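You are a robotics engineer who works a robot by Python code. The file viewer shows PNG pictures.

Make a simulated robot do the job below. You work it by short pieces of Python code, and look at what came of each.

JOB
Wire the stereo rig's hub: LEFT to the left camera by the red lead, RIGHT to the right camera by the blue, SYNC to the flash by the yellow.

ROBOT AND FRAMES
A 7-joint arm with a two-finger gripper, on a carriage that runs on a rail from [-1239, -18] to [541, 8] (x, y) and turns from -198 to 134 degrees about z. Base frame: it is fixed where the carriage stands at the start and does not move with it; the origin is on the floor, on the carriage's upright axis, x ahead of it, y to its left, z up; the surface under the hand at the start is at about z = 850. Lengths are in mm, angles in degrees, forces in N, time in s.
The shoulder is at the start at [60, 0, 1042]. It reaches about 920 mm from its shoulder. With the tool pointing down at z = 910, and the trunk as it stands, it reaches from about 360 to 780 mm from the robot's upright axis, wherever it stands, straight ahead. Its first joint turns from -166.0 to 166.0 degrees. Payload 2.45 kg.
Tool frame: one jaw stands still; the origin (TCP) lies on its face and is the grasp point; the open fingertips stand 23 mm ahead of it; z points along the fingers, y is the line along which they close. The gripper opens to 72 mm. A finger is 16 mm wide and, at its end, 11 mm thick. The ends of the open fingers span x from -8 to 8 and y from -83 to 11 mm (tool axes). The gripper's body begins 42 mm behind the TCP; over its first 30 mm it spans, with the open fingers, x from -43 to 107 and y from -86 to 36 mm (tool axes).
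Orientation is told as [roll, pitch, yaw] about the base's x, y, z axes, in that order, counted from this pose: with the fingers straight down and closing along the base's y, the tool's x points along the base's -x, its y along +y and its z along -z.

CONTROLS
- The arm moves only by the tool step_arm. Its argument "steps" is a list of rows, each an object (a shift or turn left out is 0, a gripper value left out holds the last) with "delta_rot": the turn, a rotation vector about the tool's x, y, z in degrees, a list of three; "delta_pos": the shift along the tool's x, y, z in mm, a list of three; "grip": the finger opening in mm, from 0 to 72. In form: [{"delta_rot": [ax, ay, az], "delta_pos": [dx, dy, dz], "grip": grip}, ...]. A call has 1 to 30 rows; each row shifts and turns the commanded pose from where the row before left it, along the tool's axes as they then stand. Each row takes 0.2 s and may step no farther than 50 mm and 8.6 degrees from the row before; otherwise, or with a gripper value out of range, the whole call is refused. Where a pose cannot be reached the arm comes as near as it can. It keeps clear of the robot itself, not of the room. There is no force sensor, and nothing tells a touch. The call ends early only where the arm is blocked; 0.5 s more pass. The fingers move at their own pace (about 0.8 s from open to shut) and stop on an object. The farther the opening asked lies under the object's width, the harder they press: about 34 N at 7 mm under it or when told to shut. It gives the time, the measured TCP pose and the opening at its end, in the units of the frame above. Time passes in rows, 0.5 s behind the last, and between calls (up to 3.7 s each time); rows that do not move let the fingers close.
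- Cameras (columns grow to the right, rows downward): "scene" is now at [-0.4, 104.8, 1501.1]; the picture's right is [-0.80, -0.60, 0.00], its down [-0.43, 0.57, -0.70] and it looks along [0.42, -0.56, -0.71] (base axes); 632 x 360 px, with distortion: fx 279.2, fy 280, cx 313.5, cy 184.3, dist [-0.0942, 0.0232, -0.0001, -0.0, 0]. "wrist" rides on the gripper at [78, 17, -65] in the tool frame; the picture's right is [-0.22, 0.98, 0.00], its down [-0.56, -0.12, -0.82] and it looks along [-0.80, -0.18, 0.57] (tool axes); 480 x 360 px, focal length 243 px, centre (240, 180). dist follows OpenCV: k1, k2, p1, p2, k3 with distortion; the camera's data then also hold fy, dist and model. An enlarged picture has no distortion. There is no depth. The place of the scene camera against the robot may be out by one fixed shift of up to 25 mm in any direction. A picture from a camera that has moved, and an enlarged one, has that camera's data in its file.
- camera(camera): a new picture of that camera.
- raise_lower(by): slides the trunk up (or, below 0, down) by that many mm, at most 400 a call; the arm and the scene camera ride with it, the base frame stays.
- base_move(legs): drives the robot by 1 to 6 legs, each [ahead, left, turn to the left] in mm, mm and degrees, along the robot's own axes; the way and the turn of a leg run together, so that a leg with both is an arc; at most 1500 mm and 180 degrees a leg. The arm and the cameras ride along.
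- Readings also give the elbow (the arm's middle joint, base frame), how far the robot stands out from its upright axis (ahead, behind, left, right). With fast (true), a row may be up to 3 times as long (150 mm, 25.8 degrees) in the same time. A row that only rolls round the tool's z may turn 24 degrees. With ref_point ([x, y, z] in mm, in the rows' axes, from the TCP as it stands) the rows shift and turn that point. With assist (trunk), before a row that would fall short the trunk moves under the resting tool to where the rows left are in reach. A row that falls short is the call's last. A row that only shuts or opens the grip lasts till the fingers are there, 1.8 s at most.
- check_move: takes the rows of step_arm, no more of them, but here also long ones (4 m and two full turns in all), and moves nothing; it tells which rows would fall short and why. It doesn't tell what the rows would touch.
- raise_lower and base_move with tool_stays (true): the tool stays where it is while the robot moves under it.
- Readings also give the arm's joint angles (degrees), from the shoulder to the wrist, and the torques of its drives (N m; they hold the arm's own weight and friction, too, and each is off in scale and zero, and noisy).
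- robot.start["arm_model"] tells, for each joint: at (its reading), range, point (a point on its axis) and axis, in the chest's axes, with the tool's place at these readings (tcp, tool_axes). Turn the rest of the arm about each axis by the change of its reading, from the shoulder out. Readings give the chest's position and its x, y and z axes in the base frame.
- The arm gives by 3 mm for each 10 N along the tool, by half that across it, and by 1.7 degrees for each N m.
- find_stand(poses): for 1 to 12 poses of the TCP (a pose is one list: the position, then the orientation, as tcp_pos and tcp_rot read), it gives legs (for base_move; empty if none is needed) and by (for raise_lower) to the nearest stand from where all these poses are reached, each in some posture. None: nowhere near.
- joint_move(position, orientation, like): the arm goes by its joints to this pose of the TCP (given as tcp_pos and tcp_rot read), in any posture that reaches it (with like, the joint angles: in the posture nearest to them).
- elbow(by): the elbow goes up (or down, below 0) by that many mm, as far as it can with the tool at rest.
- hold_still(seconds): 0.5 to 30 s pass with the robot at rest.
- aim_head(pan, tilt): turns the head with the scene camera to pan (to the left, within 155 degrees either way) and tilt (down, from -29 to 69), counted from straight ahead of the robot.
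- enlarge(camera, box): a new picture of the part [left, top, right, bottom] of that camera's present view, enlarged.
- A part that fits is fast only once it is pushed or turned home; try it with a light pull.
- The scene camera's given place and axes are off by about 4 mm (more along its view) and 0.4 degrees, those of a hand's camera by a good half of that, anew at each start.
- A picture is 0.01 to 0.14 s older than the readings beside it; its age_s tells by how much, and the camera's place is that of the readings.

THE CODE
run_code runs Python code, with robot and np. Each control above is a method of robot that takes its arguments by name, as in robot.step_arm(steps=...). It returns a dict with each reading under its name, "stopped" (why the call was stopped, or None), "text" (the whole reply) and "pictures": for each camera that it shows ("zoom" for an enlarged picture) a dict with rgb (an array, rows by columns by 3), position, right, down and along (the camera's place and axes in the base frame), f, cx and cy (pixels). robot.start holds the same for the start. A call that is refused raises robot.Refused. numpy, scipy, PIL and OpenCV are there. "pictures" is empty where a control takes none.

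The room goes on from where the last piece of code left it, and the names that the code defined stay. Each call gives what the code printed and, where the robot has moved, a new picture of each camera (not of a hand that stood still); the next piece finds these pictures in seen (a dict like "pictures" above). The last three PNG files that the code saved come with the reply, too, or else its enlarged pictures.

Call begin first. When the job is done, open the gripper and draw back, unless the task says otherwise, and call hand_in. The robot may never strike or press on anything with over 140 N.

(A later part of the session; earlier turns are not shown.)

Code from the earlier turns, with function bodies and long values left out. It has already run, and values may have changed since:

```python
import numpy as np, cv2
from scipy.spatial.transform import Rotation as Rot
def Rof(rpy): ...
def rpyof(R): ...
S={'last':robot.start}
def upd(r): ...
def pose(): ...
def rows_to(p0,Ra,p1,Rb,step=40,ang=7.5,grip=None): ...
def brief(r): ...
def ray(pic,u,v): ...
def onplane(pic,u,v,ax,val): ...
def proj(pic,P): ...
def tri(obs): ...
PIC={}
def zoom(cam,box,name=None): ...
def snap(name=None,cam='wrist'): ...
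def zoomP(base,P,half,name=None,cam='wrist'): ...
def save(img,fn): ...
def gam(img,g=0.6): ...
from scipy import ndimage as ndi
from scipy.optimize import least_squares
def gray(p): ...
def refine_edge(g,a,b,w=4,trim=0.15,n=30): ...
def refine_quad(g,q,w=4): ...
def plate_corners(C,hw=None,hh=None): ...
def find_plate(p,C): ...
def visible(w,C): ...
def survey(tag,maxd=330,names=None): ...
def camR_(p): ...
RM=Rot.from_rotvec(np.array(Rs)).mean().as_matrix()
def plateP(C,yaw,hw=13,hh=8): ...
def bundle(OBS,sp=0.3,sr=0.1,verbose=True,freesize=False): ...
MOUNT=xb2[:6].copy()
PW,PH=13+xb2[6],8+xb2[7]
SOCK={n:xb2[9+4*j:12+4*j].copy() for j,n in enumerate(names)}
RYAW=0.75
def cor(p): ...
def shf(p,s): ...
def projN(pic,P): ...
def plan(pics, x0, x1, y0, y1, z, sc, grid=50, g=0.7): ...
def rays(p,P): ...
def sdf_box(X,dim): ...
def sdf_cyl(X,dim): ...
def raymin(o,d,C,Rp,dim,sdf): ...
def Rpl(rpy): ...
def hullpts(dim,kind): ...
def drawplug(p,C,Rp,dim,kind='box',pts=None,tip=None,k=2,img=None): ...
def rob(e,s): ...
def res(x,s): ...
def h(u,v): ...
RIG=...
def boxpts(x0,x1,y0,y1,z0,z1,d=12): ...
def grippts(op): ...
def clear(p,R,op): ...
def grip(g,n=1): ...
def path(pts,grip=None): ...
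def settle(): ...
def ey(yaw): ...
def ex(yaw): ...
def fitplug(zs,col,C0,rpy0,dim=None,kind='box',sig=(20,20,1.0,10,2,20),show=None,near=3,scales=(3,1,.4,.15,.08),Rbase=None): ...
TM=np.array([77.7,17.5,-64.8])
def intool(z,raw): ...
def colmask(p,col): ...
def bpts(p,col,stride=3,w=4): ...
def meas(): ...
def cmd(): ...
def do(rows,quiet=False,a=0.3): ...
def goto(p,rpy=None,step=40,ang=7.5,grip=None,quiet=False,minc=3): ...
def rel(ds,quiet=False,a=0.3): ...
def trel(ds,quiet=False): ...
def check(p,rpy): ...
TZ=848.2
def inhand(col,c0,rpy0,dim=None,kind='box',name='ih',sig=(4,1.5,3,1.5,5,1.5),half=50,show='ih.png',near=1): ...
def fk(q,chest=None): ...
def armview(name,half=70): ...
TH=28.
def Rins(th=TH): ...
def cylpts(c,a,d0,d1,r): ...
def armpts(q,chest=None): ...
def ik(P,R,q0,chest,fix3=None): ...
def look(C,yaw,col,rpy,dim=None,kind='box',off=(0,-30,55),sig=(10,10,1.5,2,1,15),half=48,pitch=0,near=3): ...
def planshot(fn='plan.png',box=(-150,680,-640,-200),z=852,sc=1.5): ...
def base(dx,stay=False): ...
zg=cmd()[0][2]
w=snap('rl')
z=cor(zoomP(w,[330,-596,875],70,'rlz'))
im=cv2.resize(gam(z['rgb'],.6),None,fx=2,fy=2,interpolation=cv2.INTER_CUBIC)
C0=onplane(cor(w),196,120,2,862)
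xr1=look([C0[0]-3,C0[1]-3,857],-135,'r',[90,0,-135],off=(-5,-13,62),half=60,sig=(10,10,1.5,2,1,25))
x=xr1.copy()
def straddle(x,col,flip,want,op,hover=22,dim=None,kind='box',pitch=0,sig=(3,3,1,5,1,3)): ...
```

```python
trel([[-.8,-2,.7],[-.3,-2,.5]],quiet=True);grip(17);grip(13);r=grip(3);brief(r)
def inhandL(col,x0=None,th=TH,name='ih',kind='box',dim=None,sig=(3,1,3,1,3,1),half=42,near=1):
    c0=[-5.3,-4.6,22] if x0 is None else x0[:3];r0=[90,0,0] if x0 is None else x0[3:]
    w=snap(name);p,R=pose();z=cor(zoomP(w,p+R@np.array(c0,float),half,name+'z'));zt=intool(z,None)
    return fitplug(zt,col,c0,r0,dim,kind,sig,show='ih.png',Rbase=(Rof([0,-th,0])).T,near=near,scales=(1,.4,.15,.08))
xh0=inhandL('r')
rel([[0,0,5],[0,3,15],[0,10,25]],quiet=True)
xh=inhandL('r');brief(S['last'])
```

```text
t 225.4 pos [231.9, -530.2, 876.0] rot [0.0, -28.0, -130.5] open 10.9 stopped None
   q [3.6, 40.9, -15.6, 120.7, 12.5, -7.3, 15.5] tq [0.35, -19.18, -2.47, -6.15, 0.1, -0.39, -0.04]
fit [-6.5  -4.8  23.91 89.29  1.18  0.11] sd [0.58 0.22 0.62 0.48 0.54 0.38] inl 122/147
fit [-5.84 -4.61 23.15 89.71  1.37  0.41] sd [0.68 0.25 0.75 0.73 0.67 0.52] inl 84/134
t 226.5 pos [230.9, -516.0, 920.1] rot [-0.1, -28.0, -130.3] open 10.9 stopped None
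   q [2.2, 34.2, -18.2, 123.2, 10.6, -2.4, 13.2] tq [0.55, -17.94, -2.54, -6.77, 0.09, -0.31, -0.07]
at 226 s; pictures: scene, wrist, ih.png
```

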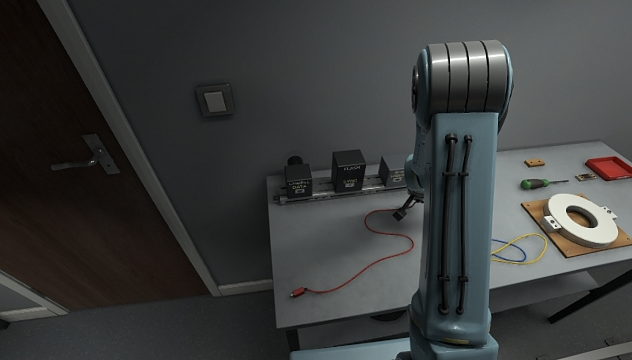

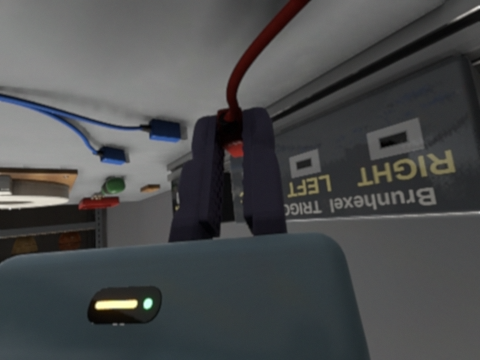

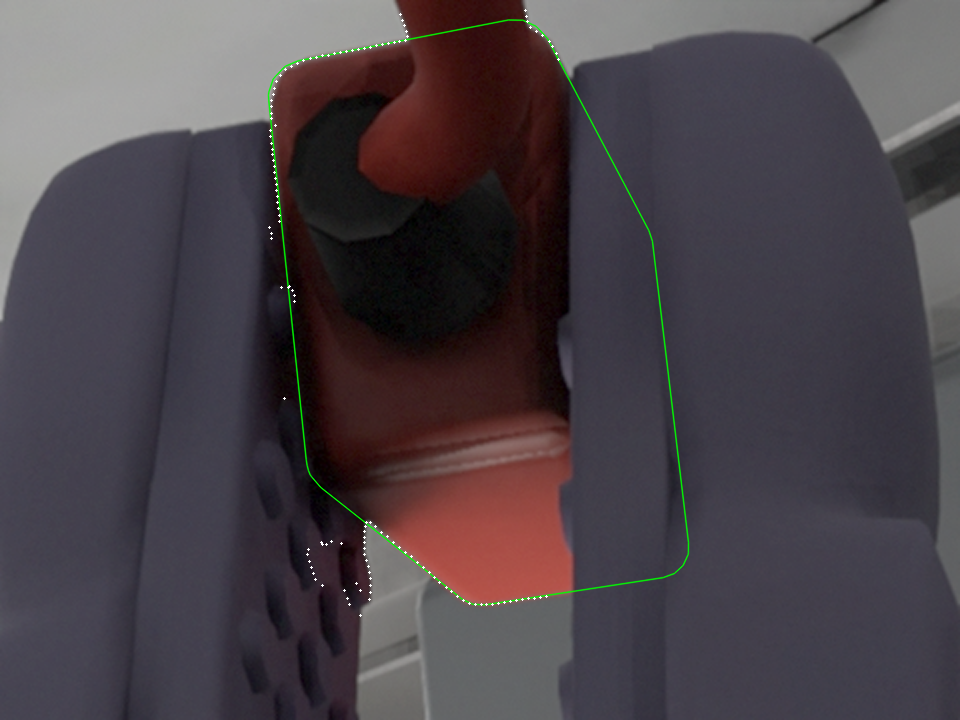

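```python
def inhandL(col,th=TH,name='ih',kind='box',dim=None,c0=(-5.8,-4.65,23),r0=(90,0.5,0.45),sig=(2,.15,2,.5,2,.2),half=42,near=1,show='ih.png',pic=None):
    if pic is None: w=snap(name);p,R=pose();pic=zoomP(w,p+R@np.array(c0,float),half,name+'z')
    zt=intool(cor(pic),None);Rb=(Rof([0,-th,0])).T
    x=fitplug(zt,col,c0,r0,dim,kind,sig,show=show,Rbase=Rb,near=near,scales=(1,.4,.15,.08))
    Rp=Rb@Rpl(x[3:]);print('tip in tool',x[:3]+Rp[:,0]*23);return x[:3].copy(),Rp
HC,HR=inhandL('r',pic=PIC['ihz'])
def toolfor(n,gap,dx=0,dz=0,roll=0,yaw=0):
    # tool pose that puts the plug's shoulder 'gap' mm before the plate of socket n
    Rp=Rpl([0,0,-90+RYAW+yaw])@Rpl([roll,0,0]);R=Rp@HR.T
    C=SOCK[n]+np.array([dx,0,dz])-Rp[:,0]*(gap+13.9);return C-R@HC,R
goto([240,-490,1010],[0,-15,-100],step=20)
def chest(): r=S['last'];return np.array(r['chest position']),np.array(r['chest axes']).T
P,R=toolfor('L',0);print(P,rpyof(R))
for q3 in(-20,-30,-40,-50,-60):
    q,c=ik(P,R,np.array([-20,50,q3,100,-80,80,30.]),chest(),q3);A,pts,axs=armpts(q)
    print(q3,q,round(c,2),{k:round(v[:,2].min()-TZ,1) for k,v in A.items()},'elbow',pts[3])
```

```text
fit [-5.97 -4.65 23.28 89.9   1.25  0.47] sd [0.37 0.13 0.41 0.41 0.42 0.19] inl 84/129
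tip in tool [-26.04  -4.46  34.52]
t 227.9 pos [239.4, -490.4, 1009.6] rot [0.3, -15.1, -99.9] open 10.9 stopped None
   q [28.3, 21.9, 8.2, 117.4, -6.1, 30.4, -22.9] tq [0.69, -16.78, 0.39, -8.35, 0.15, -0.25, -0.02]
   err [-0.6 -0.4 -0.4] [-0.33 -0.1  -0.1 ]
[ 218.51 -566.05  906.56] [-90.13  -0.47 -60.  ]
-20 [ -12.26   59.9   -20.    118.38 -146.7    87.67   70.9 ] 0.0 {'j6': np.float64(8.3), 'fl': np.float64(17.3), 'fore': np.float64(72.1)} elbow [ 471.54 -419.72 1213.21]
-30 [ -20.01   63.09  -30.    118.38 -141.05   77.72   79.46] 0.0 {'j6': np.float64(11.6), 'fl': np.float64(17.3), 'fore': np.float64(63.4)} elbow [ 517.04 -418.93 1194.97]
-40 [ -27.44   67.83  -40.    118.38 -135.99   66.9    88.53] 0.0 {'j6': np.float64(16.0), 'fl': np.float64(17.3), 'fore': np.float64(53.6)} elbow [ 562.73 -415.02 1166.85]
-50 [ -34.35   74.38  -50.    118.38 -131.83   54.92   98.8 ] 0.0 {'j6': np.float64(14.2), 'fl': np.float64(17.3), 'fore': np.float64(42.6)} elbow [ 606.78 -406.99 1126.44]
-60 [ -40.48   82.97  -60.    118.38 -129.76   41.63  111.65] 0.0 {'j6': np.float64(11.2), 'fl': np.float64(17.3), 'fore': np.float64(31.1)} elbow [ 645.15 -393.7  1071.5 ]
at 228 s; pictures: scene, wrist, ih.png
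```

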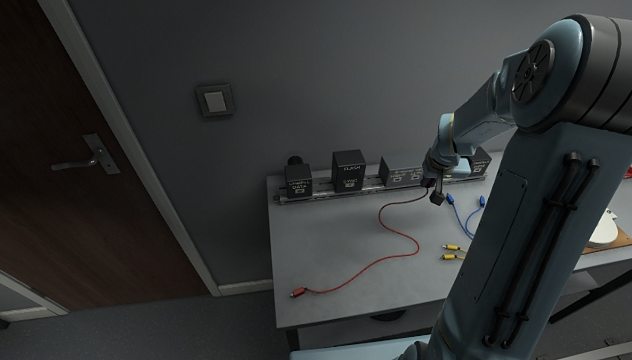

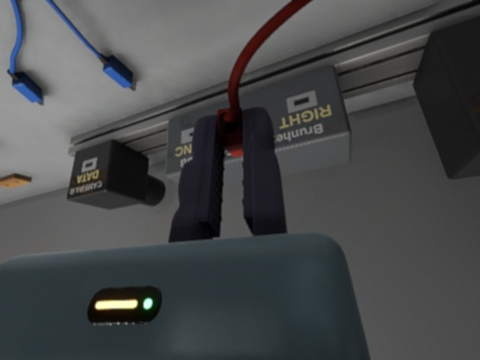

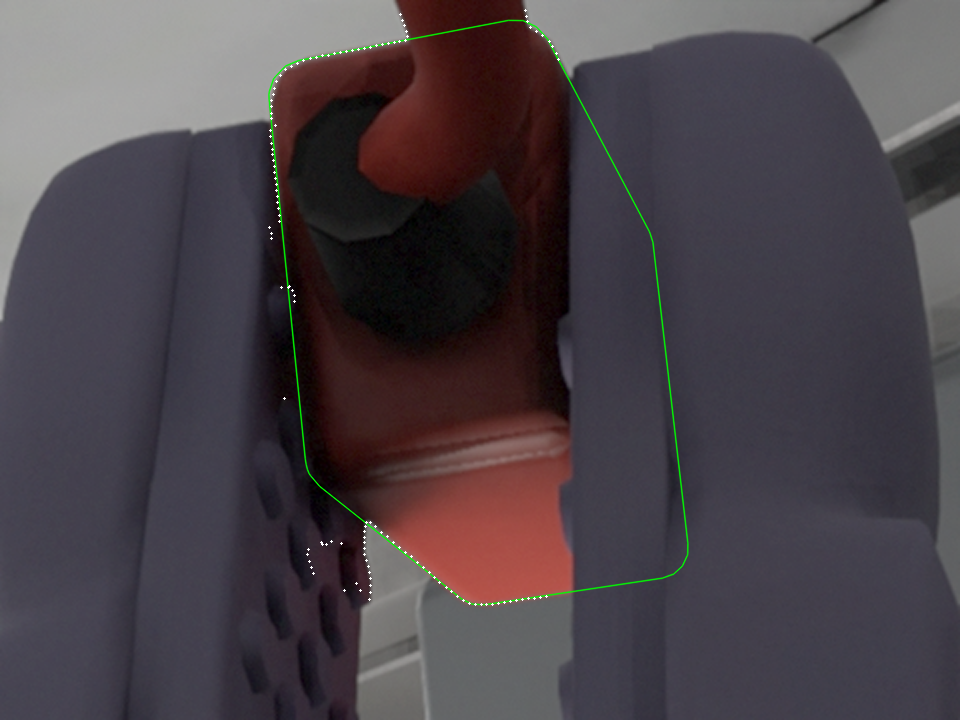

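```python
def armclear():
    q=S['last']['joint angles'];A,pts,axs=armpts(q);out={}
    for k,W in A.items():
        d=min((np.linalg.norm(np.maximum(np.c_[np.maximum(x0-W[:,0],W[:,0]-x1),W[:,1]-yf,W[:,2]-zt],0),axis=1)).min() for (x0,x1,yf,zt) in RIG.values())
        out[k]=(round(float(W[:,2].min()-TZ),1),round(float(d),1))
    print('arm (table, rig)',out,'elbow',S['last']['elbow'])
P,R=toolfor('L',55);Pa=P+[10,0,70]
r=goto(Pa,R,step=20,ang=5);armclear()
q,c=ik(Pa,R,np.array(r['joint angles']),chest(),-40);print(q,fk(q)[0][3],fk(r['joint angles'])[0][3])
```

```text
t 232.3 pos [228.0, -510.3, 975.7] rot [-90.2, -0.6, -59.8] open 10.9 stopped None
   q [-52.6, 104.7, -87.8, 132.3, 0.0, -26.7, 28.2] tq [0.07, -16.89, -10.93, 0.62, 0.59, 0.57, 0.02]
   err [ 0.21  0.75 -0.86] [ 0.07 -0.2   0.13]
arm (table, rig) {'j6': (72.8, 131.8), 'fl': (86.1, 86.3), 'fore': (36.4, 131.8)} elbow [698.5, -337.8, 937.4]
[-28.83  54.7  -40.   131.94  77.18 -73.68 -52.81] [ 554.46 -376.4  1251.69] [ 698.57 -334.64  936.64]
at 232 s; pictures: scene, wrist
```

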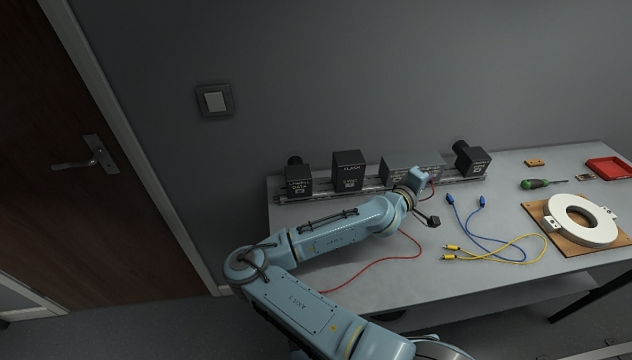

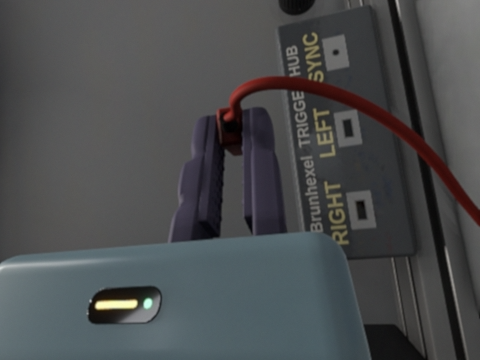

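```python
r=upd(robot.elbow(by=200));brief(r);print(r['elbow']);S['cmd']=(cmd()[0],cmd()[1]);armclear()
P,R=toolfor('L',0)
for sgn in(1,-1):
  for q3 in(-75,-70,-60,-50,-40,-30,-15,0,15):
    q,c=ik(P,R,np.array([-20,50,q3,120,-130 if sgn>0 else 50,70*sgn,90 if sgn>0 else -40.]),chest(),q3);A,pts,axs=armpts(q)
    if c<1: print(sgn,q3,q.round(0),{k:round(float(v[:,2].min()-TZ),1) for k,v in A.items()},'elbow',pts[3].round(0))
```

```text
t 234.4 pos [228.2, -510.4, 975.4] rot [-90.1, -0.7, -59.9] open 10.9 stopped None
   q [-45.5, 74.9, -65.0, 132.2, 59.8, -45.1, -37.4] tq [0.52, -17.25, -10.38, -1.99, 0.54, -0.5, 0.05]
[667.1, -366.5, 1133.8]
arm (table, rig) {'j6': (73.2, 118.3), 'fl': (87.0, 84.0), 'fore': (99.8, 126.1)} elbow [667.1, -366.5, 1133.8]
1 -75 [ -48.  100.  -75.  119. -142.   21.  148.] {'j6': 11.7, 'fl': 17.3, 'fore': 14.8} elbow [ 677. -362.  962.]
1 -70 [ -46.   94.  -70.  119. -134.   27.  132.] {'j6': 10.0, 'fl': 17.3, 'fore': 19.7} elbow [ 671. -374. 1001.]
1 -60 [ -41.   84.  -60.  119. -129.   41.  112.] {'j6': 11.1, 'fl': 17.3, 'fore': 30.9} elbow [ 646. -394. 1070.]
1 -50 [ -35.   75.  -50.  119. -131.   55.   99.] {'j6': 14.0, 'fl': 17.3, 'fore': 42.4} elbow [ 608. -408. 1126.]
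1 -40 [ -28.   68.  -40.  119. -136.   67.   89.] {'j6': 16.2, 'fl': 17.3, 'fore': 53.5} elbow [ 563. -417. 1167.]
1 -30 [ -20.   63.  -30.  119. -141.   78.   80.] {'j6': 11.8, 'fl': 17.3, 'fore': 63.3} elbow [ 518. -421. 1195.]
1 -15 [  -9.   59.  -15.  119. -150.   93.   67.] {'j6': 7.1, 'fl': 17.3, 'fore': 76.2} elbow [ 449. -422. 1220.]
1 0 [   3.   58.   -0.  119. -160.  107.   54.] {'j6': 4.2, 'fl': 17.3, 'fore': 84.9} elbow [ 382. -417. 1227.]
-1 -75 [-48. 100. -75. 119.  48. -21. -22.] {'j6': 4.5, 'fl': 17.3, 'fore': 14.8} elbow [ 677. -362.  962.]
-1 -70 [-46.  94. -70. 119.  60. -27. -35.] {'j6': 3.6, 'fl': 17.3, 'fore': 19.7} elbow [ 671. -374. 1001.]
-1 -60 [-41.  83. -60. 119.  72. -41. -47.] {'j6': 3.8, 'fl': 17.3, 'fore': 30.9} elbow [ 646. -394. 1071.]
-1 -50 [-35.  75. -50. 119.  78. -55. -52.] {'j6': 4.3, 'fl': 17.3, 'fore': 42.4} elbow [ 608. -408. 1126.]
-1 -40 [-28.  68. -40. 119.  81. -67. -55.] {'j6': 4.7, 'fl': 17.3, 'fore': 53.5} elbow [ 563. -417. 1167.]
-1 -30 [-20.  63. -30. 119.  83. -78. -56.] {'j6': 5.0, 'fl': 17.3, 'fore': 63.3} elbow [ 517. -421. 1195.]
-1 -15 [ -9.  59. -15. 119.  86. -93. -58.] {'j6': 5.3, 'fl': 17.3, 'fore': 76.2} elbow [ 449. -422. 1220.]
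-1 0 [   4.   58.   -0.  119.   88. -107.  -59.] {'j6': 5.4, 'fl': 17.3, 'fore': 84.9} elbow [ 382. -417. 1227.]
-1 15 [  16.   59.   15.  119.   90. -121.  -59.] {'j6': 5.5, 'fl': 17.3, 'fore': 76.2} elbow [ 315. -407. 1220.]
at 234 s; pictures: scene, wrist
```

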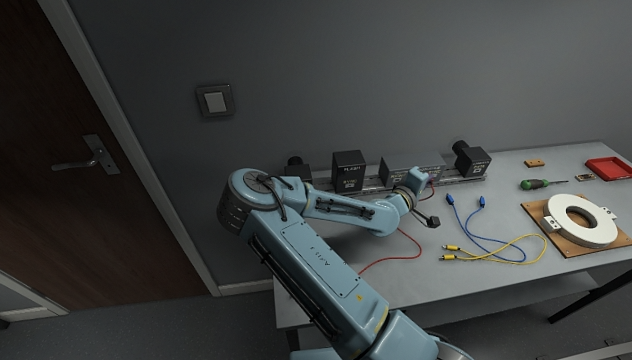

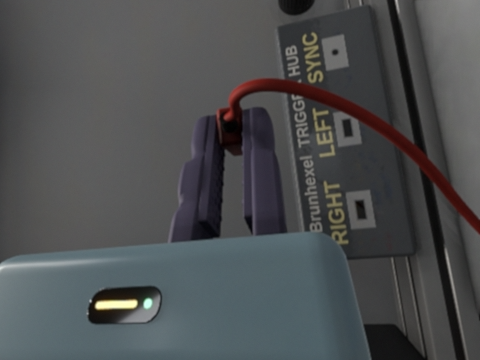

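```python
def simjoint(q0,q1,n=13):
    for f in np.linspace(0,1,n):
        q=np.array(q0)+(np.array(q1)-np.array(q0))*f;pts,axs,tp,tR=fk(q);A,_,_=armpts(q)
        print(round(f,2),tp.round(0),rpyof(tR).round(0),clear(tp,tR,12),round(min(v[:,2].min() for v in A.values())-TZ))
Pa=np.array([250,-480,1070.]);qn=np.array(S['last']['joint angles'])
qa,c=ik(Pa,R,qn,chest(),-60);qb,c2=ik(Pa,R,np.array([-28,55,-40,130,-140,70,90.]),chest(),-45);print(qa,c,qb,c2);simjoint(qa,qb)
```

```text
[-46.62  46.63 -60.   139.14  70.1  -59.86 -60.23] 5.078924002016279e-27 [ -36.51   37.75  -45.    139.15 -143.1    73.27   74.33] 5.434437482261264e-27
0.0 [ 250. -480. 1070.] [-90.  -0. -60.] (115.3, 'upper/flash') 169
0.08 [ 266. -497. 1028.] [-77.  -6. -54.] (96.5, 'body/flash') 155
0.17 [ 285. -497.  988.] [-63. -10. -53.] (80.9, 'fix/hub') 133
0.25 [ 300. -483.  954.] [-51. -10. -56.] (85.7, 'fix/table') 116
0.33 [ 310. -459.  930.] [-41.  -6. -61.] (60.6, 'fix/table') 105
0.42 [ 309. -430.  919.] [-35.   1. -66.] (49.2, 'fix/table') 101
0.5 [ 300. -403.  920.] [-35.   9. -70.] (50.1, 'fix/table') 102
0.58 [ 283. -384.  934.] [-40.  16. -74.] (63.8, 'fix/table') 107
0.67 [ 263. -379.  957.] [-50.  20. -78.] (87.7, 'fix/table') 116
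0.75 [ 245. -389.  985.] [-61.  19. -80.] (111.9, 'body/table') 131
0.83 [ 234. -411. 1015.] [-72.  15. -78.] (129.4, 'upper/table') 147
0.92 [ 235. -444. 1044.] [-82.   8. -71.] (140.5, 'body/hub') 165
1.0 [ 250. -480. 1070.] [-90.  -0. -60.] (115.3, 'upper/flash') 173
at 234 s; pictures: none, as the robot has not moved
```

```python
r=goto(Pa,R,step=20);armclear()
def jmove(P,R,like):
    r=upd(robot.joint_move(position=[float(v) for v in P],orientation=[float(v) for v in rpyof(R)],like=[float(v) for v in like]));S['cmd']=(np.array(P,float),R.copy());brief(r);armclear();return r
try: jmove(Pa,R,qb)
except robot.Refused as e: print('refused',e)
```

```text
t 236.1 pos [248.1, -479.1, 1070.3] rot [-90.2, -0.6, -60.0] open 10.9 stopped None
   q [-53.8, 61.8, -75.8, 139.2, 52.6, -42.4, -45.6] tq [0.42, -14.76, -9.11, -4.06, 0.56, -0.8, 0.04]
   err [-1.9  0.9  0.3] [ 0.07 -0.    0.13]
arm (table, rig) {'j6': (166.6, 174.5), 'fl': (180.1, 138.2), 'fore': (194.2, 183.3)} elbow [683.0, -310.3, 1223.0]
refused it found no way there; nothing moved
at 236 s; pictures: scene, wrist
```

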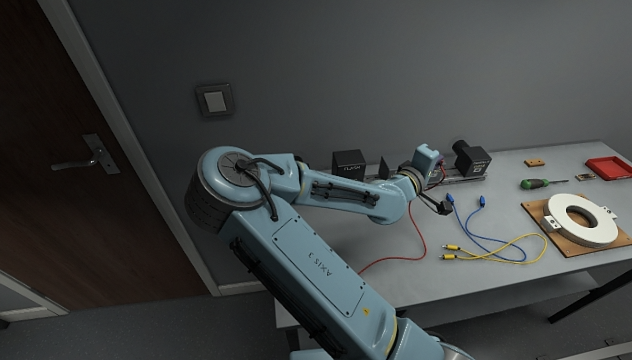

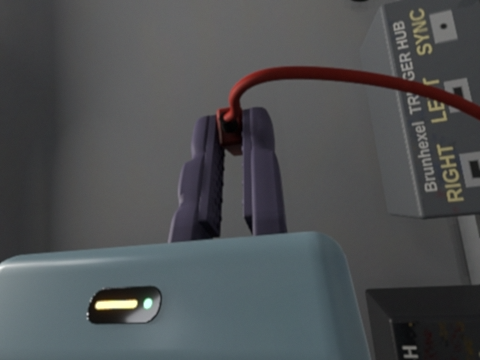

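```python
q0=np.array(S['last']['joint angles']);qs=[q0+(qb-q0)*f for f in(.25,.55,1.)]
simjoint(q0,qb,7)
for q in qs:
    _,_,tp,tR=fk(q)
    try: jmove(tp,tR,q)
    except robot.Refused as e: print('refused',e);break
```

```text
0.0 [ 247. -479. 1069.] [-90.  -1. -60.] (117.5, 'upper/flash') 167
0.17 [ 256. -465.  983.] [-64.  -3. -63.] (114.6, 'fix/hub') 127
0.33 [ 266. -418.  937.] [-48.   5. -73.] (68.6, 'fix/table') 103
0.5 [ 259. -375.  941.] [-48.  17. -81.] (71.5, 'fix/table') 103
0.67 [ 238. -369.  977.] [-62.  21. -86.] (102.3, 'upper/table') 122
0.83 [ 227. -411. 1024.] [-78.  15. -80.] (131.2, 'upper/table') 150
1.0 [ 250. -479. 1068.] [-90.  -0. -60.] (115.7, 'upper/flash') 171
t 238.3 pos [263.2, -443.5, 955.2] rot [-54.4, 0.2, -67.7] open 10.9 stopped None
   q [-49.4, 55.7, -68.0, 139.3, 5.2, -13.5, -17.2] tq [0.16, -14.77, -8.09, -3.84, 0.42, -0.28, 0.0]
arm (table, rig) {'j6': (165.8, 163.7), 'fl': (110.9, 139.0), 'fore': (192.9, 181.5)} elbow [650.9, -315.9, 1259.3]
t 240.8 pos [254.0, -368.9, 949.5] rot [-51.6, 19.4, -83.4] open 10.9 stopped None
   q [-44.3, 48.9, -59.1, 139.0, -54.2, 21.3, 19.4] tq [0.56, -14.28, -6.98, -3.54, 0.0, 0.6, 0.08]
arm (table, rig) {'j6': (154.5, 167.6), 'fl': (107.0, 171.8), 'fore': (198.5, 181.5)} elbow [608.3, -315.0, 1294.5]
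t 244.1 pos [250.1, -478.3, 1068.1] rot [-90.2, -0.4, -59.9] open 10.9 stopped None
   q [-37.5, 38.5, -46.6, 139.2, -143.4, 72.3, 75.7] tq [0.53, -14.17, -5.31, -4.82, 0.25, 0.95, -0.02]
arm (table, rig) {'j6': (171.2, 171.7), 'fl': (178.5, 136.5), 'fore': (221.9, 195.0)} elbow [555.4, -294.6, 1342.3]
at 244 s; pictures: scene, wrist
```

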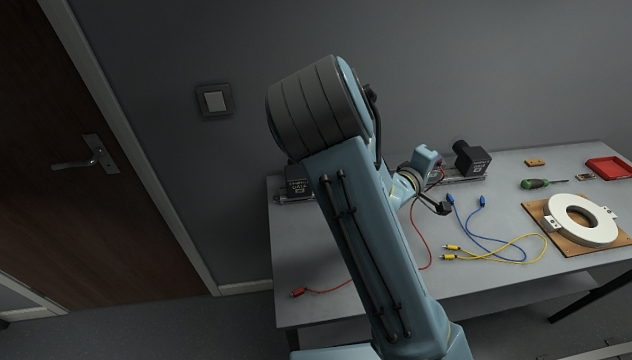

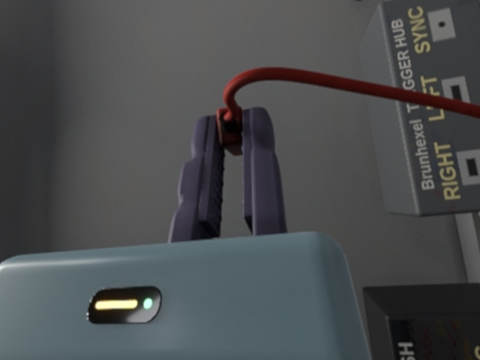

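```python
P,R=toolfor('L',30)
goto(P+[10,25,100],R,step=20);armclear()
goto(P+[0,10,45],R,step=15);armclear()
```

```text
t 245.4 pos [228.0, -510.4, 1006.9] rot [-90.2, -0.4, -59.9] open 10.9 stopped None
   q [-29.4, 49.6, -41.0, 132.9, -144.7, 73.3, 82.3] tq [0.29, -17.8, -5.97, -3.85, 0.26, 1.05, 0.04]
   err [-0.12  0.65  0.34] [ 0.07 -0.1  -0.07]
arm (table, rig) {'j6': (113.1, 126.2), 'fl': (117.5, 92.2), 'fore': (159.7, 134.3)} elbow [543.6, -356.8, 1283.8]
t 246.7 pos [218.2, -523.6, 951.9] rot [-90.0, -0.7, -59.9] open 10.9 stopped None
   q [-25.6, 58.2, -37.4, 128.6, -144.2, 74.8, 86.7] tq [0.55, -18.47, -6.04, -2.97, 0.36, 0.95, 0.03]
   err [0.08 2.45 0.34] [-0.13 -0.1   0.23]
arm (table, rig) {'j6': (60.5, 111.9), 'fl': (62.7, 69.5), 'fore': (104.6, 112.1)} elbow [541.7, -398.5, 1228.1]
at 247 s; pictures: scene, wrist
```

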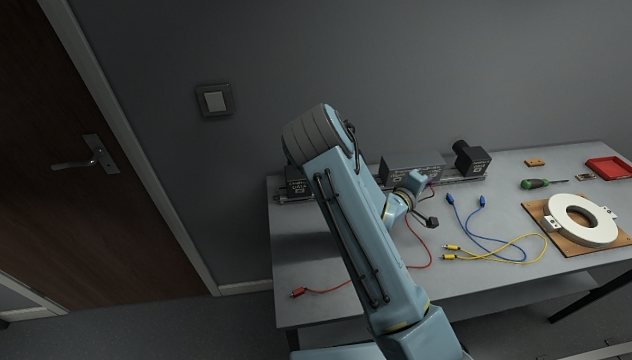

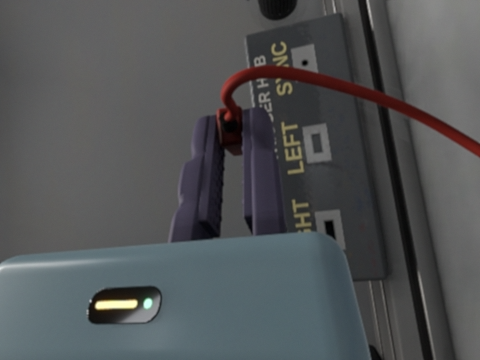

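```python
def platefix(w,ns,tag):
    # camera position from whole plates; orientation as read
    obs=[]
    for n in ns:
        z=cor(zoomP(w,SOCK[n],40,tag+n));q,e=find_plate(z,SOCK[n])
        print(n,'edge err',e)
        if q is not None and e<0.5: obs.append((z,n,q))
    def f(x):
        out=[]
        for z,n,q in obs:
            zz=adj(z,x);u,v,_=projN(zz,plateP(SOCK[n],np.radians(RYAW),PW,PH));out.append((np.c_[u,v]-q).ravel()/0.25)
        return np.r_[np.concatenate(out),x[:3]/3,x[3:]/0.15]
    s=least_squares(f,np.zeros(6));print('camera fix',s.x,'rms px',s.fun[:-6].std()*.25);return s.x,obs
def adj(z,x):
    q=dict(z);Rn=Rot.from_rotvec(np.radians(x[3:])).as_matrix();q['position']=z['position']+x[:3]
    for k in('right','down','along'): q[k]=Rn@z[k]
    return q
def plugworld(z):
    # plug pose from a (corrected) camera
    Rc=np.array([z['right'],z['down'],z['along']]).T;Rct=RM@Rot.from_rotvec(np.radians(MOUNT[3:])).as_matrix();Rt=Rc@Rct.T
    pt=z['position']-Rt@(TM+RM@MOUNT[:3]);return pt+Rt@HC,Rt@HR
def report(z,n,tipx=23):
    C,Rp=plugworld(z);Rs=Rpl([0,0,RYAW]);tip=(C+Rp[:,0]*tipx-SOCK[n])@Rs;sh=(C+Rp[:,0]*13.9-SOCK[n])@Rs
    e=Rot.from_matrix(Rpl([0,0,-90+RYAW]).T@Rp).as_euler('xyz',degrees=True)
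    print('tip (x,out,z)',tip,'shoulder',sh,'roll,pitch,yaw',e);return tip,sh,e
P,R=toolfor('L',16)
goto(P+[0,0,24],R,step=8);armclear();settle()
w=snap('i0');fx,obs=platefix(w,['L','S'],'i0');report(adj(cor(w),fx),'L')
ref=cor(zoom('wrist',[235,20,395,240],'i0ref'));print(ref['rgb'].shape)
```

```text
t 248.3 pos [219.2, -550.2, 929.1] rot [-89.9, -0.6, -59.9] open 10.9 stopped None
   q [-24.4, 61.5, -35.5, 122.8, -140.8, 73.5, 84.4] tq [0.53, -19.77, -6.67, -3.61, 0.36, 1.14, 0.05]
   err [ 0.9  -0.15 -1.46] [-0.23 -0.1   0.13]
arm (table, rig) {'j6': (37.3, 85.8), 'fl': (40.5, 43.5), 'fore': (82.9, 87.4)} elbow [538.7, -406.5, 1206.2]
L edge err 2.468947172164917
S edge err 0.9214577674865723
Traceback (most recent call last):
  File "code60", line 29, in <module>
    w=snap('i0');fx,obs=platefix(w,['L','S'],'i0');report(adj(cor(w),fx),'L')
                        ~~~~~~~~^^^^^^^^^^^^^^^^^^
  File "code60", line 14, in platefix
    s=least_squares(f,np.zeros(6));print('camera fix',s.x,'rms px',s.fun[:-6].std()*.25);return s.x,obs
  File "code60", line 13, in f
    return np.r_[np.concatenate(out),x[:3]/3,x[3:]/0.15]
                 ~~~~~~~~~~~~~~^^^^^
ValueError: need at least one array to concatenate
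at 249 s; pictures: scene, wrist, 379_zoom.png, 380_zoom.png
```

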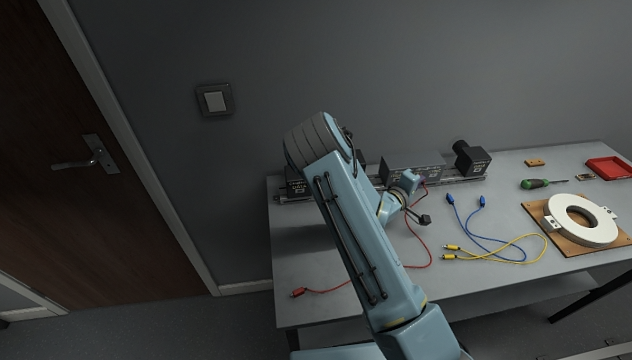

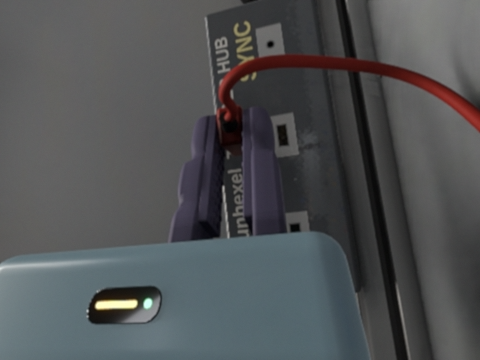

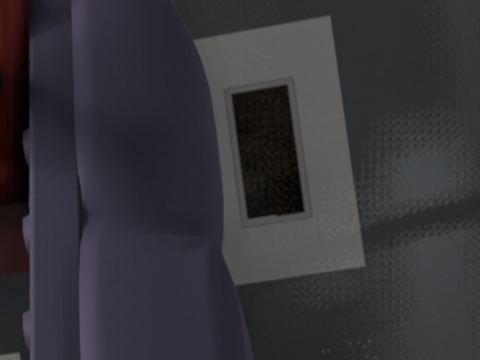

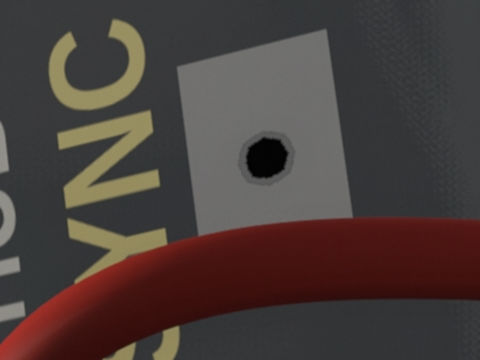

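```python
def gmask_pts(z,U,op):
    B=np.c_[(U[:,0]-z['cx'])/z['f']*243.3+239.5,(U[:,1]-z['cy'])/z['f']*243.3+179.5]
    k=(op-10.9)*2.0
    polys=[np.array([(240.5,108.5),(258,105),(269,108),(275,125),(277,152),(283,185),(289,240),(244,240),(240.5,150)],np.float32),
           np.array([(214-k,114+k*.2),(199-k,116+k*.2),(191-k*1.1,132),(189-k*1.2,158),(178-k*1.2,175),(166-k*1.4,245),(220-k*1.2,245),(226-k*.9,150)],np.float32),
           np.array([(0,257),(330,229),(350,255),(372,360),(0,360)],np.float32)]
    return np.array([all(cv2.pointPolygonTest(p,(float(u),float(v)),True)<-0.7 for p in polys) for u,v in B])
def plate_edges(z,n,w):
    Q=plateP(SOCK[n],np.radians(RYAW),PW,PH);out=[];a=cv2.GaussianBlur(z['rgb'].astype(np.float32),(0,0),.8);H,W=a.shape[:2];cc=proj(z,SOCK[n])
    for i in range(4):
        A,B=Q[i],Q[(i+1)%4];m=int(np.linalg.norm(B-A)*1.5);X=A+(B-A)*np.linspace(.06,.94,m)[:,None]
        u,v,_=projN(z,X);U=np.c_[u,v];t=(U[-1]-U[0]);t/=np.linalg.norm(t);nn=np.array([-t[1],t[0]]);nn*=np.sign(nn@(U.mean(0)-cc))
        ss=np.arange(-w-4,w+4.01,.25);G=U[:,None]+ss[None,:,None]*nn
        V=np.stack([ndi.map_coordinates(a[...,c],[G[...,1],G[...,0]],order=1,mode='nearest') for c in range(3)],-1)
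        L=V.mean(-1);D=-np.gradient(ndi.gaussian_filter1d(L,2,axis=1),axis=1);D[:,:16]=0;D[:,-16:]=0;k=D.argmax(1)
        for j in range(m):
            kk=k[j]
            if kk<=16 or kk>=len(ss)-17: continue
            vi,vo=V[j,kk-14],V[j,kk+14];sat=lambda c:(c.max()-c.min())/(c.mean()+8)
            wt=np.clip(D[j]-.5*D[j,kk],0,None)*(np.abs(ss-ss[kk])<3)
            if wt.sum()<=0: continue
            e=U[j]+nn*(wt@ss/wt.sum())
            if sat(vi)<.2 and sat(vo)<.3 and vi.mean()>1.12*vo.mean()+1 and 4<e[0]<W-5 and 4<e[1]<H-5: out.append((X[j],e,nn,i))
    if out:
        ok=gmask_pts(z,np.array([o[1] for o in out]),S['last']['opening']);out=[o for o,k in zip(out,ok) if k]
    return out
def edgefix(zs,x0=None,show='ef.png',sp=2,ws=(18,8,4,3)):
    x=np.zeros(6) if x0 is None else x0.copy()
    for w in ws:
        E=[plate_edges(adj(z,x),n,w) for z,n in zs]
        def f(x,s):
            out=[]
            for (z,n),e in zip(zs,E):
                if not e: continue
                u,v,_=projN(adj(z,x),np.array([o[0] for o in e]));out.append(((np.c_[u,v]-np.array([o[1] for o in e]))*np.array([o[2] for o in e])).sum(1))
            return np.r_[rob(np.concatenate(out),s)/max(1,s/2),x[:3]/sp,x[3:]/0.12]
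        s=least_squares(f,x,args=(w/4,));x=s.x
    sd=np.sqrt(np.diag(np.linalg.inv(s.jac.T@s.jac)))
    print('fix',x,'sd',sd[:3],'n',[np.bincount([o[3] for o in e],minlength=4).tolist() for e in E],'med px %.2f'%np.median(np.abs(s.fun[:-6])))
    if show:
        ims=[]
        for (z,n),e in zip(zs,E):
            im=gam(z['rgb'],.6).copy();u,v,_=projN(adj(z,x),plateP(SOCK[n],np.radians(RYAW),PW,PH));cv2.polylines(im,[(np.c_[u,v]*16).astype(np.int32)],True,(0,255,0),1,cv2.LINE_AA,4)
            for o in e: cv2.circle(im,tuple(o[1].round().astype(int).tolist()),1,(255,0,255),-1)
            ims.append(im)
        save(np.hstack(ims),show)
    return x
def measure(n,ns,tag='m',show='ef.png',tipx=23):
    w=snap(tag);zs=[(cor(zoomP(cor(w),SOCK[k],40,tag+k)),k) for k in ns];x=edgefix(zs,show=show);return report(adj(cor(w),x),n,tipx)+(adj(cor(w),x),)
tip,sh,e,cam=measure('L',['L','S'])
```

```text
fix [-0.83 -0.13  1.35 -0.01 -0.04 -0.01] sd [0.3  0.33 0.31] n [[36, 3, 0, 0], [28, 0, 25, 0]] med px 0.10
tip (x,out,z) [ 0.33  6.99 22.73] shoulder [ 0.33 16.09 22.71] roll,pitch,yaw [ 0.29 -0.1   0.04]
at 249 s; pictures: ef.png
```

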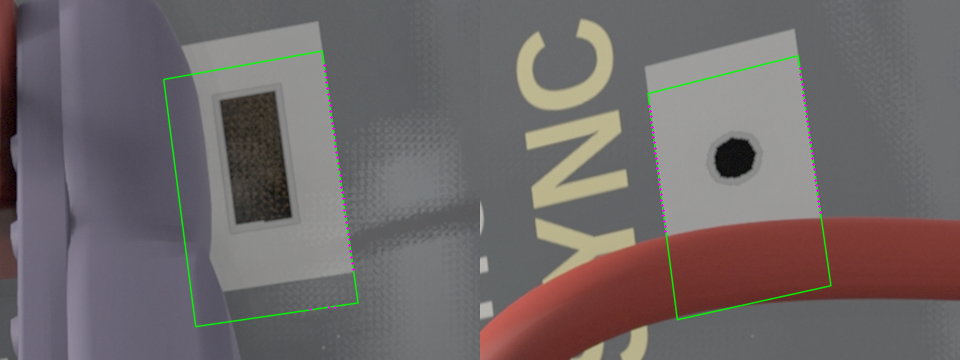

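```python
def measure(n,ns,tag='m',show='ef.png',tipx=23,x0=None,ws=(48,24,10,5,3)):
    w=snap(tag);zs=[(cor(zoomP(cor(w),SOCK[k],40,tag+k)),k) for k in ns];x=edgefix(zs,x0,show=show,sp=5,ws=ws);S['fix']=x;return report(adj(cor(w),x),n,tipx)+(adj(cor(w),x),)
tip,sh,e,cam=measure('L',['L','S'])
```

```text
fix [ 2.42 -0.2   1.43  0.02 -0.04 -0.05] sd [0.2  0.24 0.3 ] n [[39, 18, 0, 19], [34, 0, 30, 24]] med px 0.10
tip (x,out,z) [ 3.49  6.9  22.73] shoulder [ 3.49 16.   22.72] roll,pitch,yaw [ 0.29 -0.07 -0.  ]
at 249 s; pictures: ef.png
```

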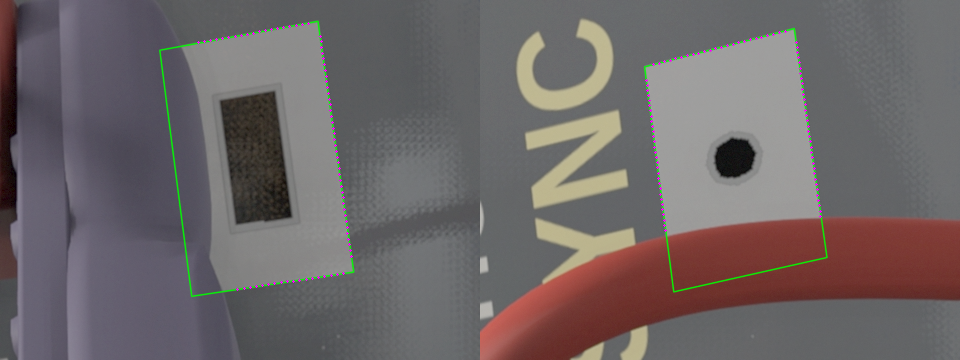

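```python
RS=Rpl([0,0,RYAW])
def shift(d,step=3,quiet=False):
    d=RS@np.array(d,float);n=max(1,int(np.ceil(np.linalg.norm(d)/step)));return rel([d/n]*n,quiet,a=0.0)
shift([-3.5,0,-22.7],4);armclear();settle();brief(S['last'])
HC,HR=inhandL('r')
tip,sh,e,cam=measure('L',['L','S','R'],x0=S['fix'])
```

```text
t 250.4 pos [215.5, -549.1, 905.9] rot [-89.9, -0.6, -59.9] open 10.9 stopped None
   q [-23.3, 64.7, -34.4, 121.5, -141.0, 74.7, 85.8] tq [0.3, -20.36, -6.63, -2.86, 0.34, 1.09, 0.04]
   err [ 0.43  1.04 -1.53] [-0.16 -0.07  0.09]
arm (table, rig) {'j6': (15.3, 86.2), 'fl': (17.9, 43.7), 'fore': (60.1, 86.7)} elbow [535.5, -419.1, 1189.0]
t 250.9 pos [215.6, -549.1, 906.0] rot [-89.9, -0.6, -59.9] open 10.9 stopped None
   q [-23.3, 64.6, -34.4, 121.5, -141.0, 74.6, 85.8] tq [0.21, -20.77, -6.73, -3.06, 0.39, 1.04, 0.03]
fit [-6.02 -4.68 23.87 89.89  1.14  0.43] sd [0.38 0.13 0.41 0.38 0.45 0.19] inl 69/126
tip in tool [-26.1   -4.5   35.07]
fix [ 2.09  0.22  0.55  0.02 -0.05  0.01] sd [0.23 0.26 0.31] n [[0, 2, 13, 0], [22, 20, 24, 24], [0, 0, 0, 0]] med px 0.08
tip (x,out,z) [-1.17  7.23  0.51] shoulder [-1.21 16.33  0.49] roll,pitch,yaw [ 0.25 -0.12  0.27]
at 251 s; pictures: scene, wrist, ih.png, ef.png
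```

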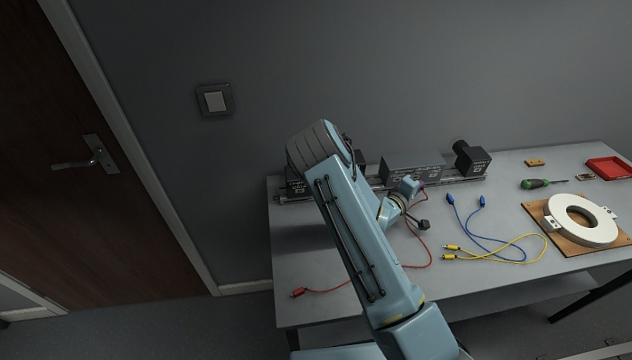

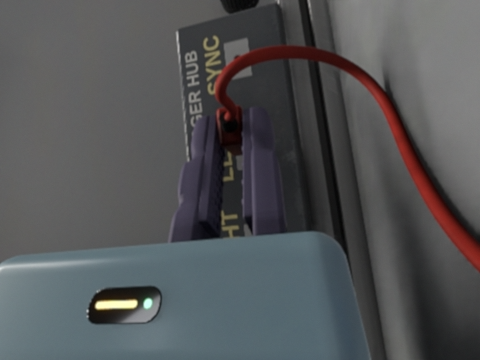

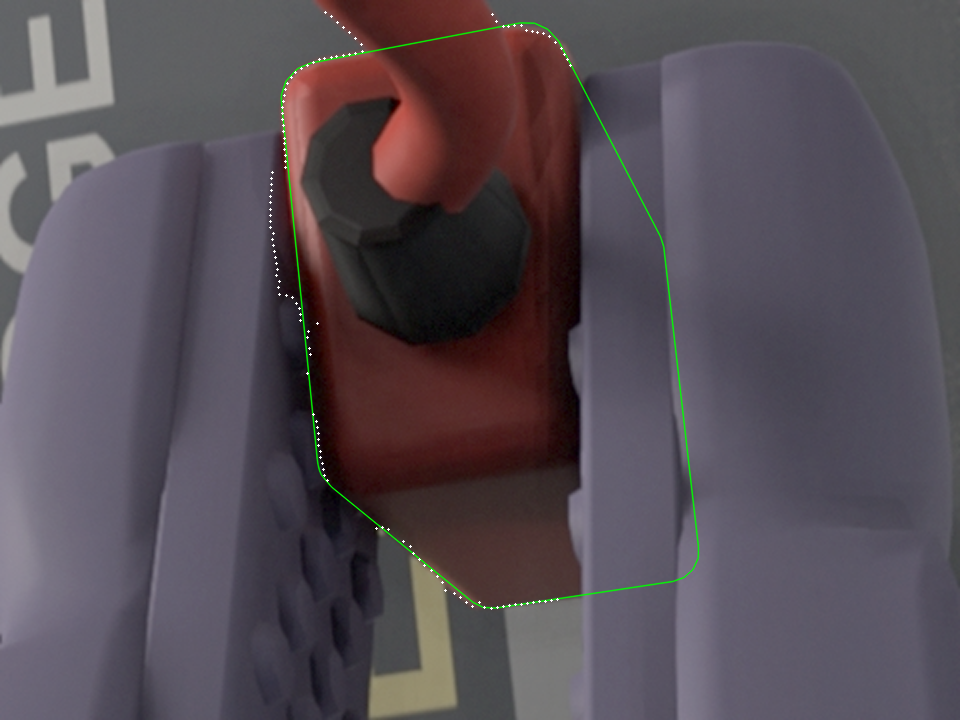

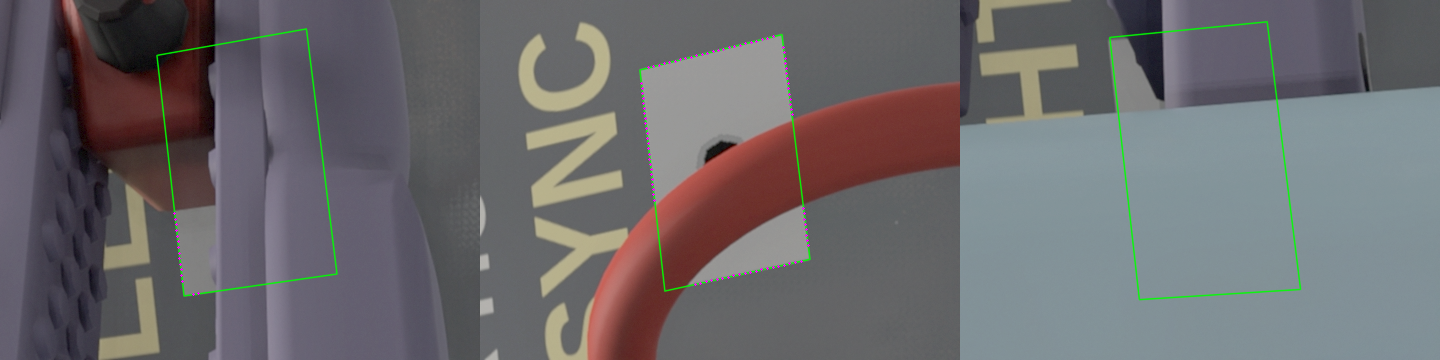

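```python
shift([1.2,-5,-0.5],2);settle()
tip,sh,e,cam=measure('L',['L','S'],x0=S['fix'],ws=(24,10,5,3))
zoom('scene',[395,165,455,200])
```

```text
t 251.8 pos [216.7, -555.2, 905.4] rot [-89.9, -0.6, -59.9] open 10.9 stopped None
   q [-23.2, 64.8, -34.3, 120.5, -140.3, 74.2, 85.1] tq [-0.36, -20.31, -6.37, -2.79, 0.5, 1.12, 0.02]
   err [ 0.36 -0.07 -1.53] [-0.16 -0.07  0.09]
fix [ 1.36  1.19  0.07  0.02 -0.08  0.03] sd [0.23 0.24 0.3 ] n [[0, 6, 9, 0], [22, 10, 31, 24]] med px 0.07
tip (x,out,z) [ 0.12  1.9  -0.37] shoulder [ 0.08 11.   -0.39] roll,pitch,yaw [ 0.26 -0.08  0.22]
at 252 s; pictures: scene, wrist, ef.png
```

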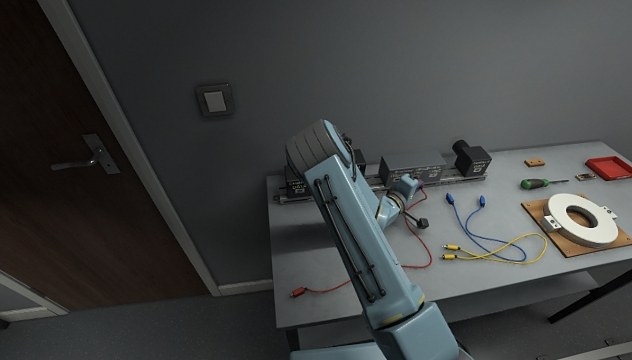

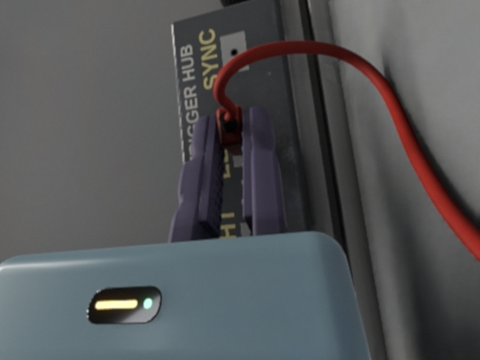

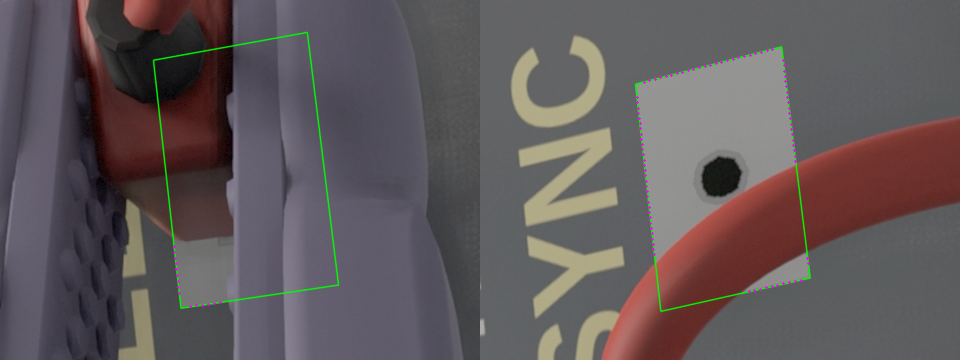

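```python
def tq(n=2):
    T=[]
    for i in range(n): T.append(settle()['joint torques'])
    return np.mean(T,0)
def force(t0,t1=None):
    t1=np.array(S['last']['joint torques']) if t1 is None else t1
    pts,axs,tp,tR=fk(S['last']['joint angles']);P=tp+tR@HC
    J=np.array([np.cross(a,(P-p)/1000) for p,a in zip(pts,axs)]);w=1/np.array([.4,.45,.3,.25,.12,.12,.05])
    F=np.linalg.lstsq(J*w[:,None],-(t1-t0)*w,rcond=None)[0];print('   force on plug',F.round(1),'dtq',(t1-t0).round(2));return F
T0=tq()
for k in range(3):
    shift([0,-2.5,0.3 if k==0 else 0],1.25,quiet=True);t=tq(1)
    tip,sh,e,cam=measure('L',['L','S'],x0=S['fix'],ws=(24,10,5,3));F=force(T0,t)
    if np.linalg.norm(F)>7: break
```

```text
fix [ 0.51  0.63  1.17  0.03 -0.09  0.03] sd [0.23 0.24 0.29] n [[0, 6, 10, 0], [22, 6, 34, 24]] med px 0.08
tip (x,out,z) [-0.46 -1.2  -0.1 ] shoulder [-0.49  7.9  -0.1 ] roll,pitch,yaw [0.32 0.01 0.24]
   force on plug [-0.1  0.4 -2.1] dtq [-0.09 -1.21 -0.63 -0.4   0.04  0.33  0.05]
fix [ 1.27  0.29  0.19  0.02 -0.13  0.05] sd [0.24 0.25 0.29] n [[0, 7, 10, 0], [22, 4, 35, 24]] med px 0.08
tip (x,out,z) [-0.75 -2.75 -0.03] shoulder [-0.77  6.35  0.01] roll,pitch,yaw [0.41 0.25 0.11]
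   force on plug [ 0.2  2.7 -4.7] dtq [-0.5  -2.37 -1.48 -1.73 -0.12  0.76  0.1 ]
fix [ 1.41  0.72  0.43  0.02 -0.08  0.02] sd [0.25 0.26 0.28] n [[0, 7, 10, 1], [24, 1, 36, 24]] med px 0.09
tip (x,out,z) [-0.58 -4.77 -0.08] shoulder [-0.56  4.33 -0.05] roll,pitch,yaw [ 0.42  0.2  -0.11]
   force on plug [-0.5  6.7 -5.7] dtq [-1.73 -3.18 -1.39 -3.53 -0.76  0.85  0.11]
at 257 s; pictures: scene, wrist, ef.png
```

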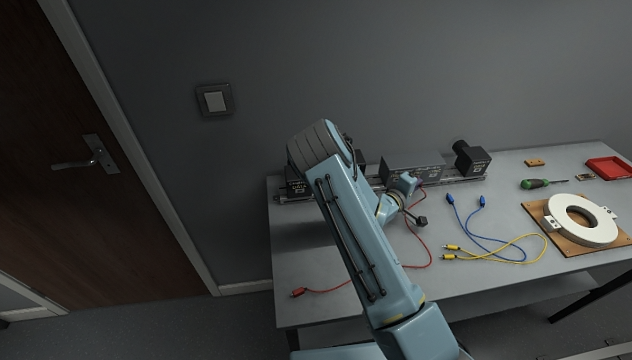

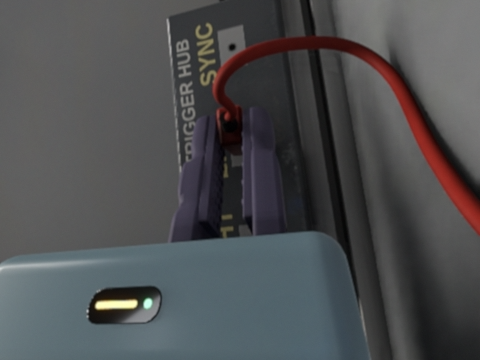

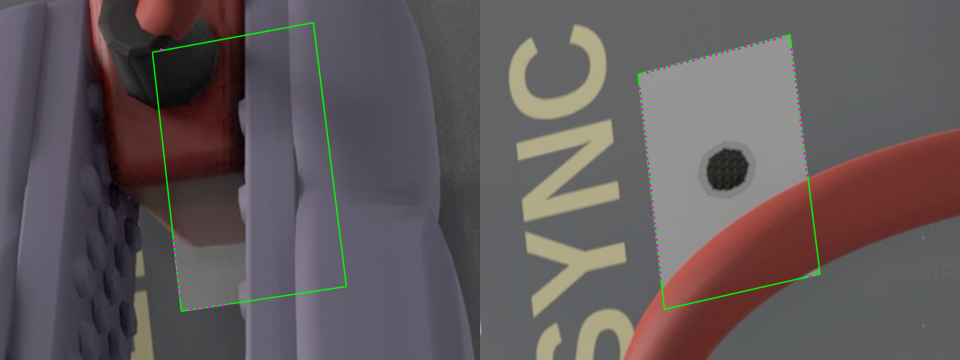

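```python
def stepin(d,n='L',ns=('L','S'),tipx=23):
    shift(d,1.25,quiet=True);t=tq(1)
    out=measure(n,list(ns),x0=S['fix'],ws=(24,10,5,3),tipx=tipx);F=force(T0,t);return out[1],F
sh,F=stepin([0,0,-0.8])
sh,F=stepin([0,-2,0])
if np.linalg.norm(F)<14: sh,F=stepin([0,-2,0])
```

```text
fix [ 1.42  0.71  0.44  0.02 -0.08  0.02] sd [0.25 0.26 0.28] n [[0, 7, 10, 1], [24, 1, 36, 24]] med px 0.08
tip (x,out,z) [-0.58 -4.78 -0.07] shoulder [-0.56  4.32 -0.04] roll,pitch,yaw [ 0.43  0.19 -0.11]
   force on plug [-0.3  6.7 -5.6] dtq [-1.76 -2.96 -1.55 -3.5  -0.75  0.83  0.1 ]
fix [ 2.04  0.94 -0.01  0.02 -0.09  0.04] sd [0.24 0.26 0.28] n [[0, 8, 10, 2], [23, 2, 36, 24]] med px 0.08
tip (x,out,z) [-0.59 -5.55 -0.06] shoulder [-0.55  3.55 -0.06] roll,pitch,yaw [ 0.34 -0.01 -0.3 ]
   force on plug [-0.5  8.9 -3. ] dtq [-2.3  -2.38 -0.38 -4.08 -1.25  0.31  0.01]
fix [ 2.12  0.35  1.03  0.01 -0.09  0.03] sd [0.24 0.27 0.28] n [[0, 8, 10, 0], [24, 0, 37, 24]] med px 0.08
tip (x,out,z) [-0.57 -6.29 -0.02] shoulder [-0.49  2.81  0.02] roll,pitch,yaw [ 0.44  0.21 -0.51]
   force on plug [-1.7 11.3 -5.8] dtq [-3.44 -3.84 -0.81 -5.6  -1.56  0.73  0.06]
at 260 s; pictures: scene, wrist, ef.png
```

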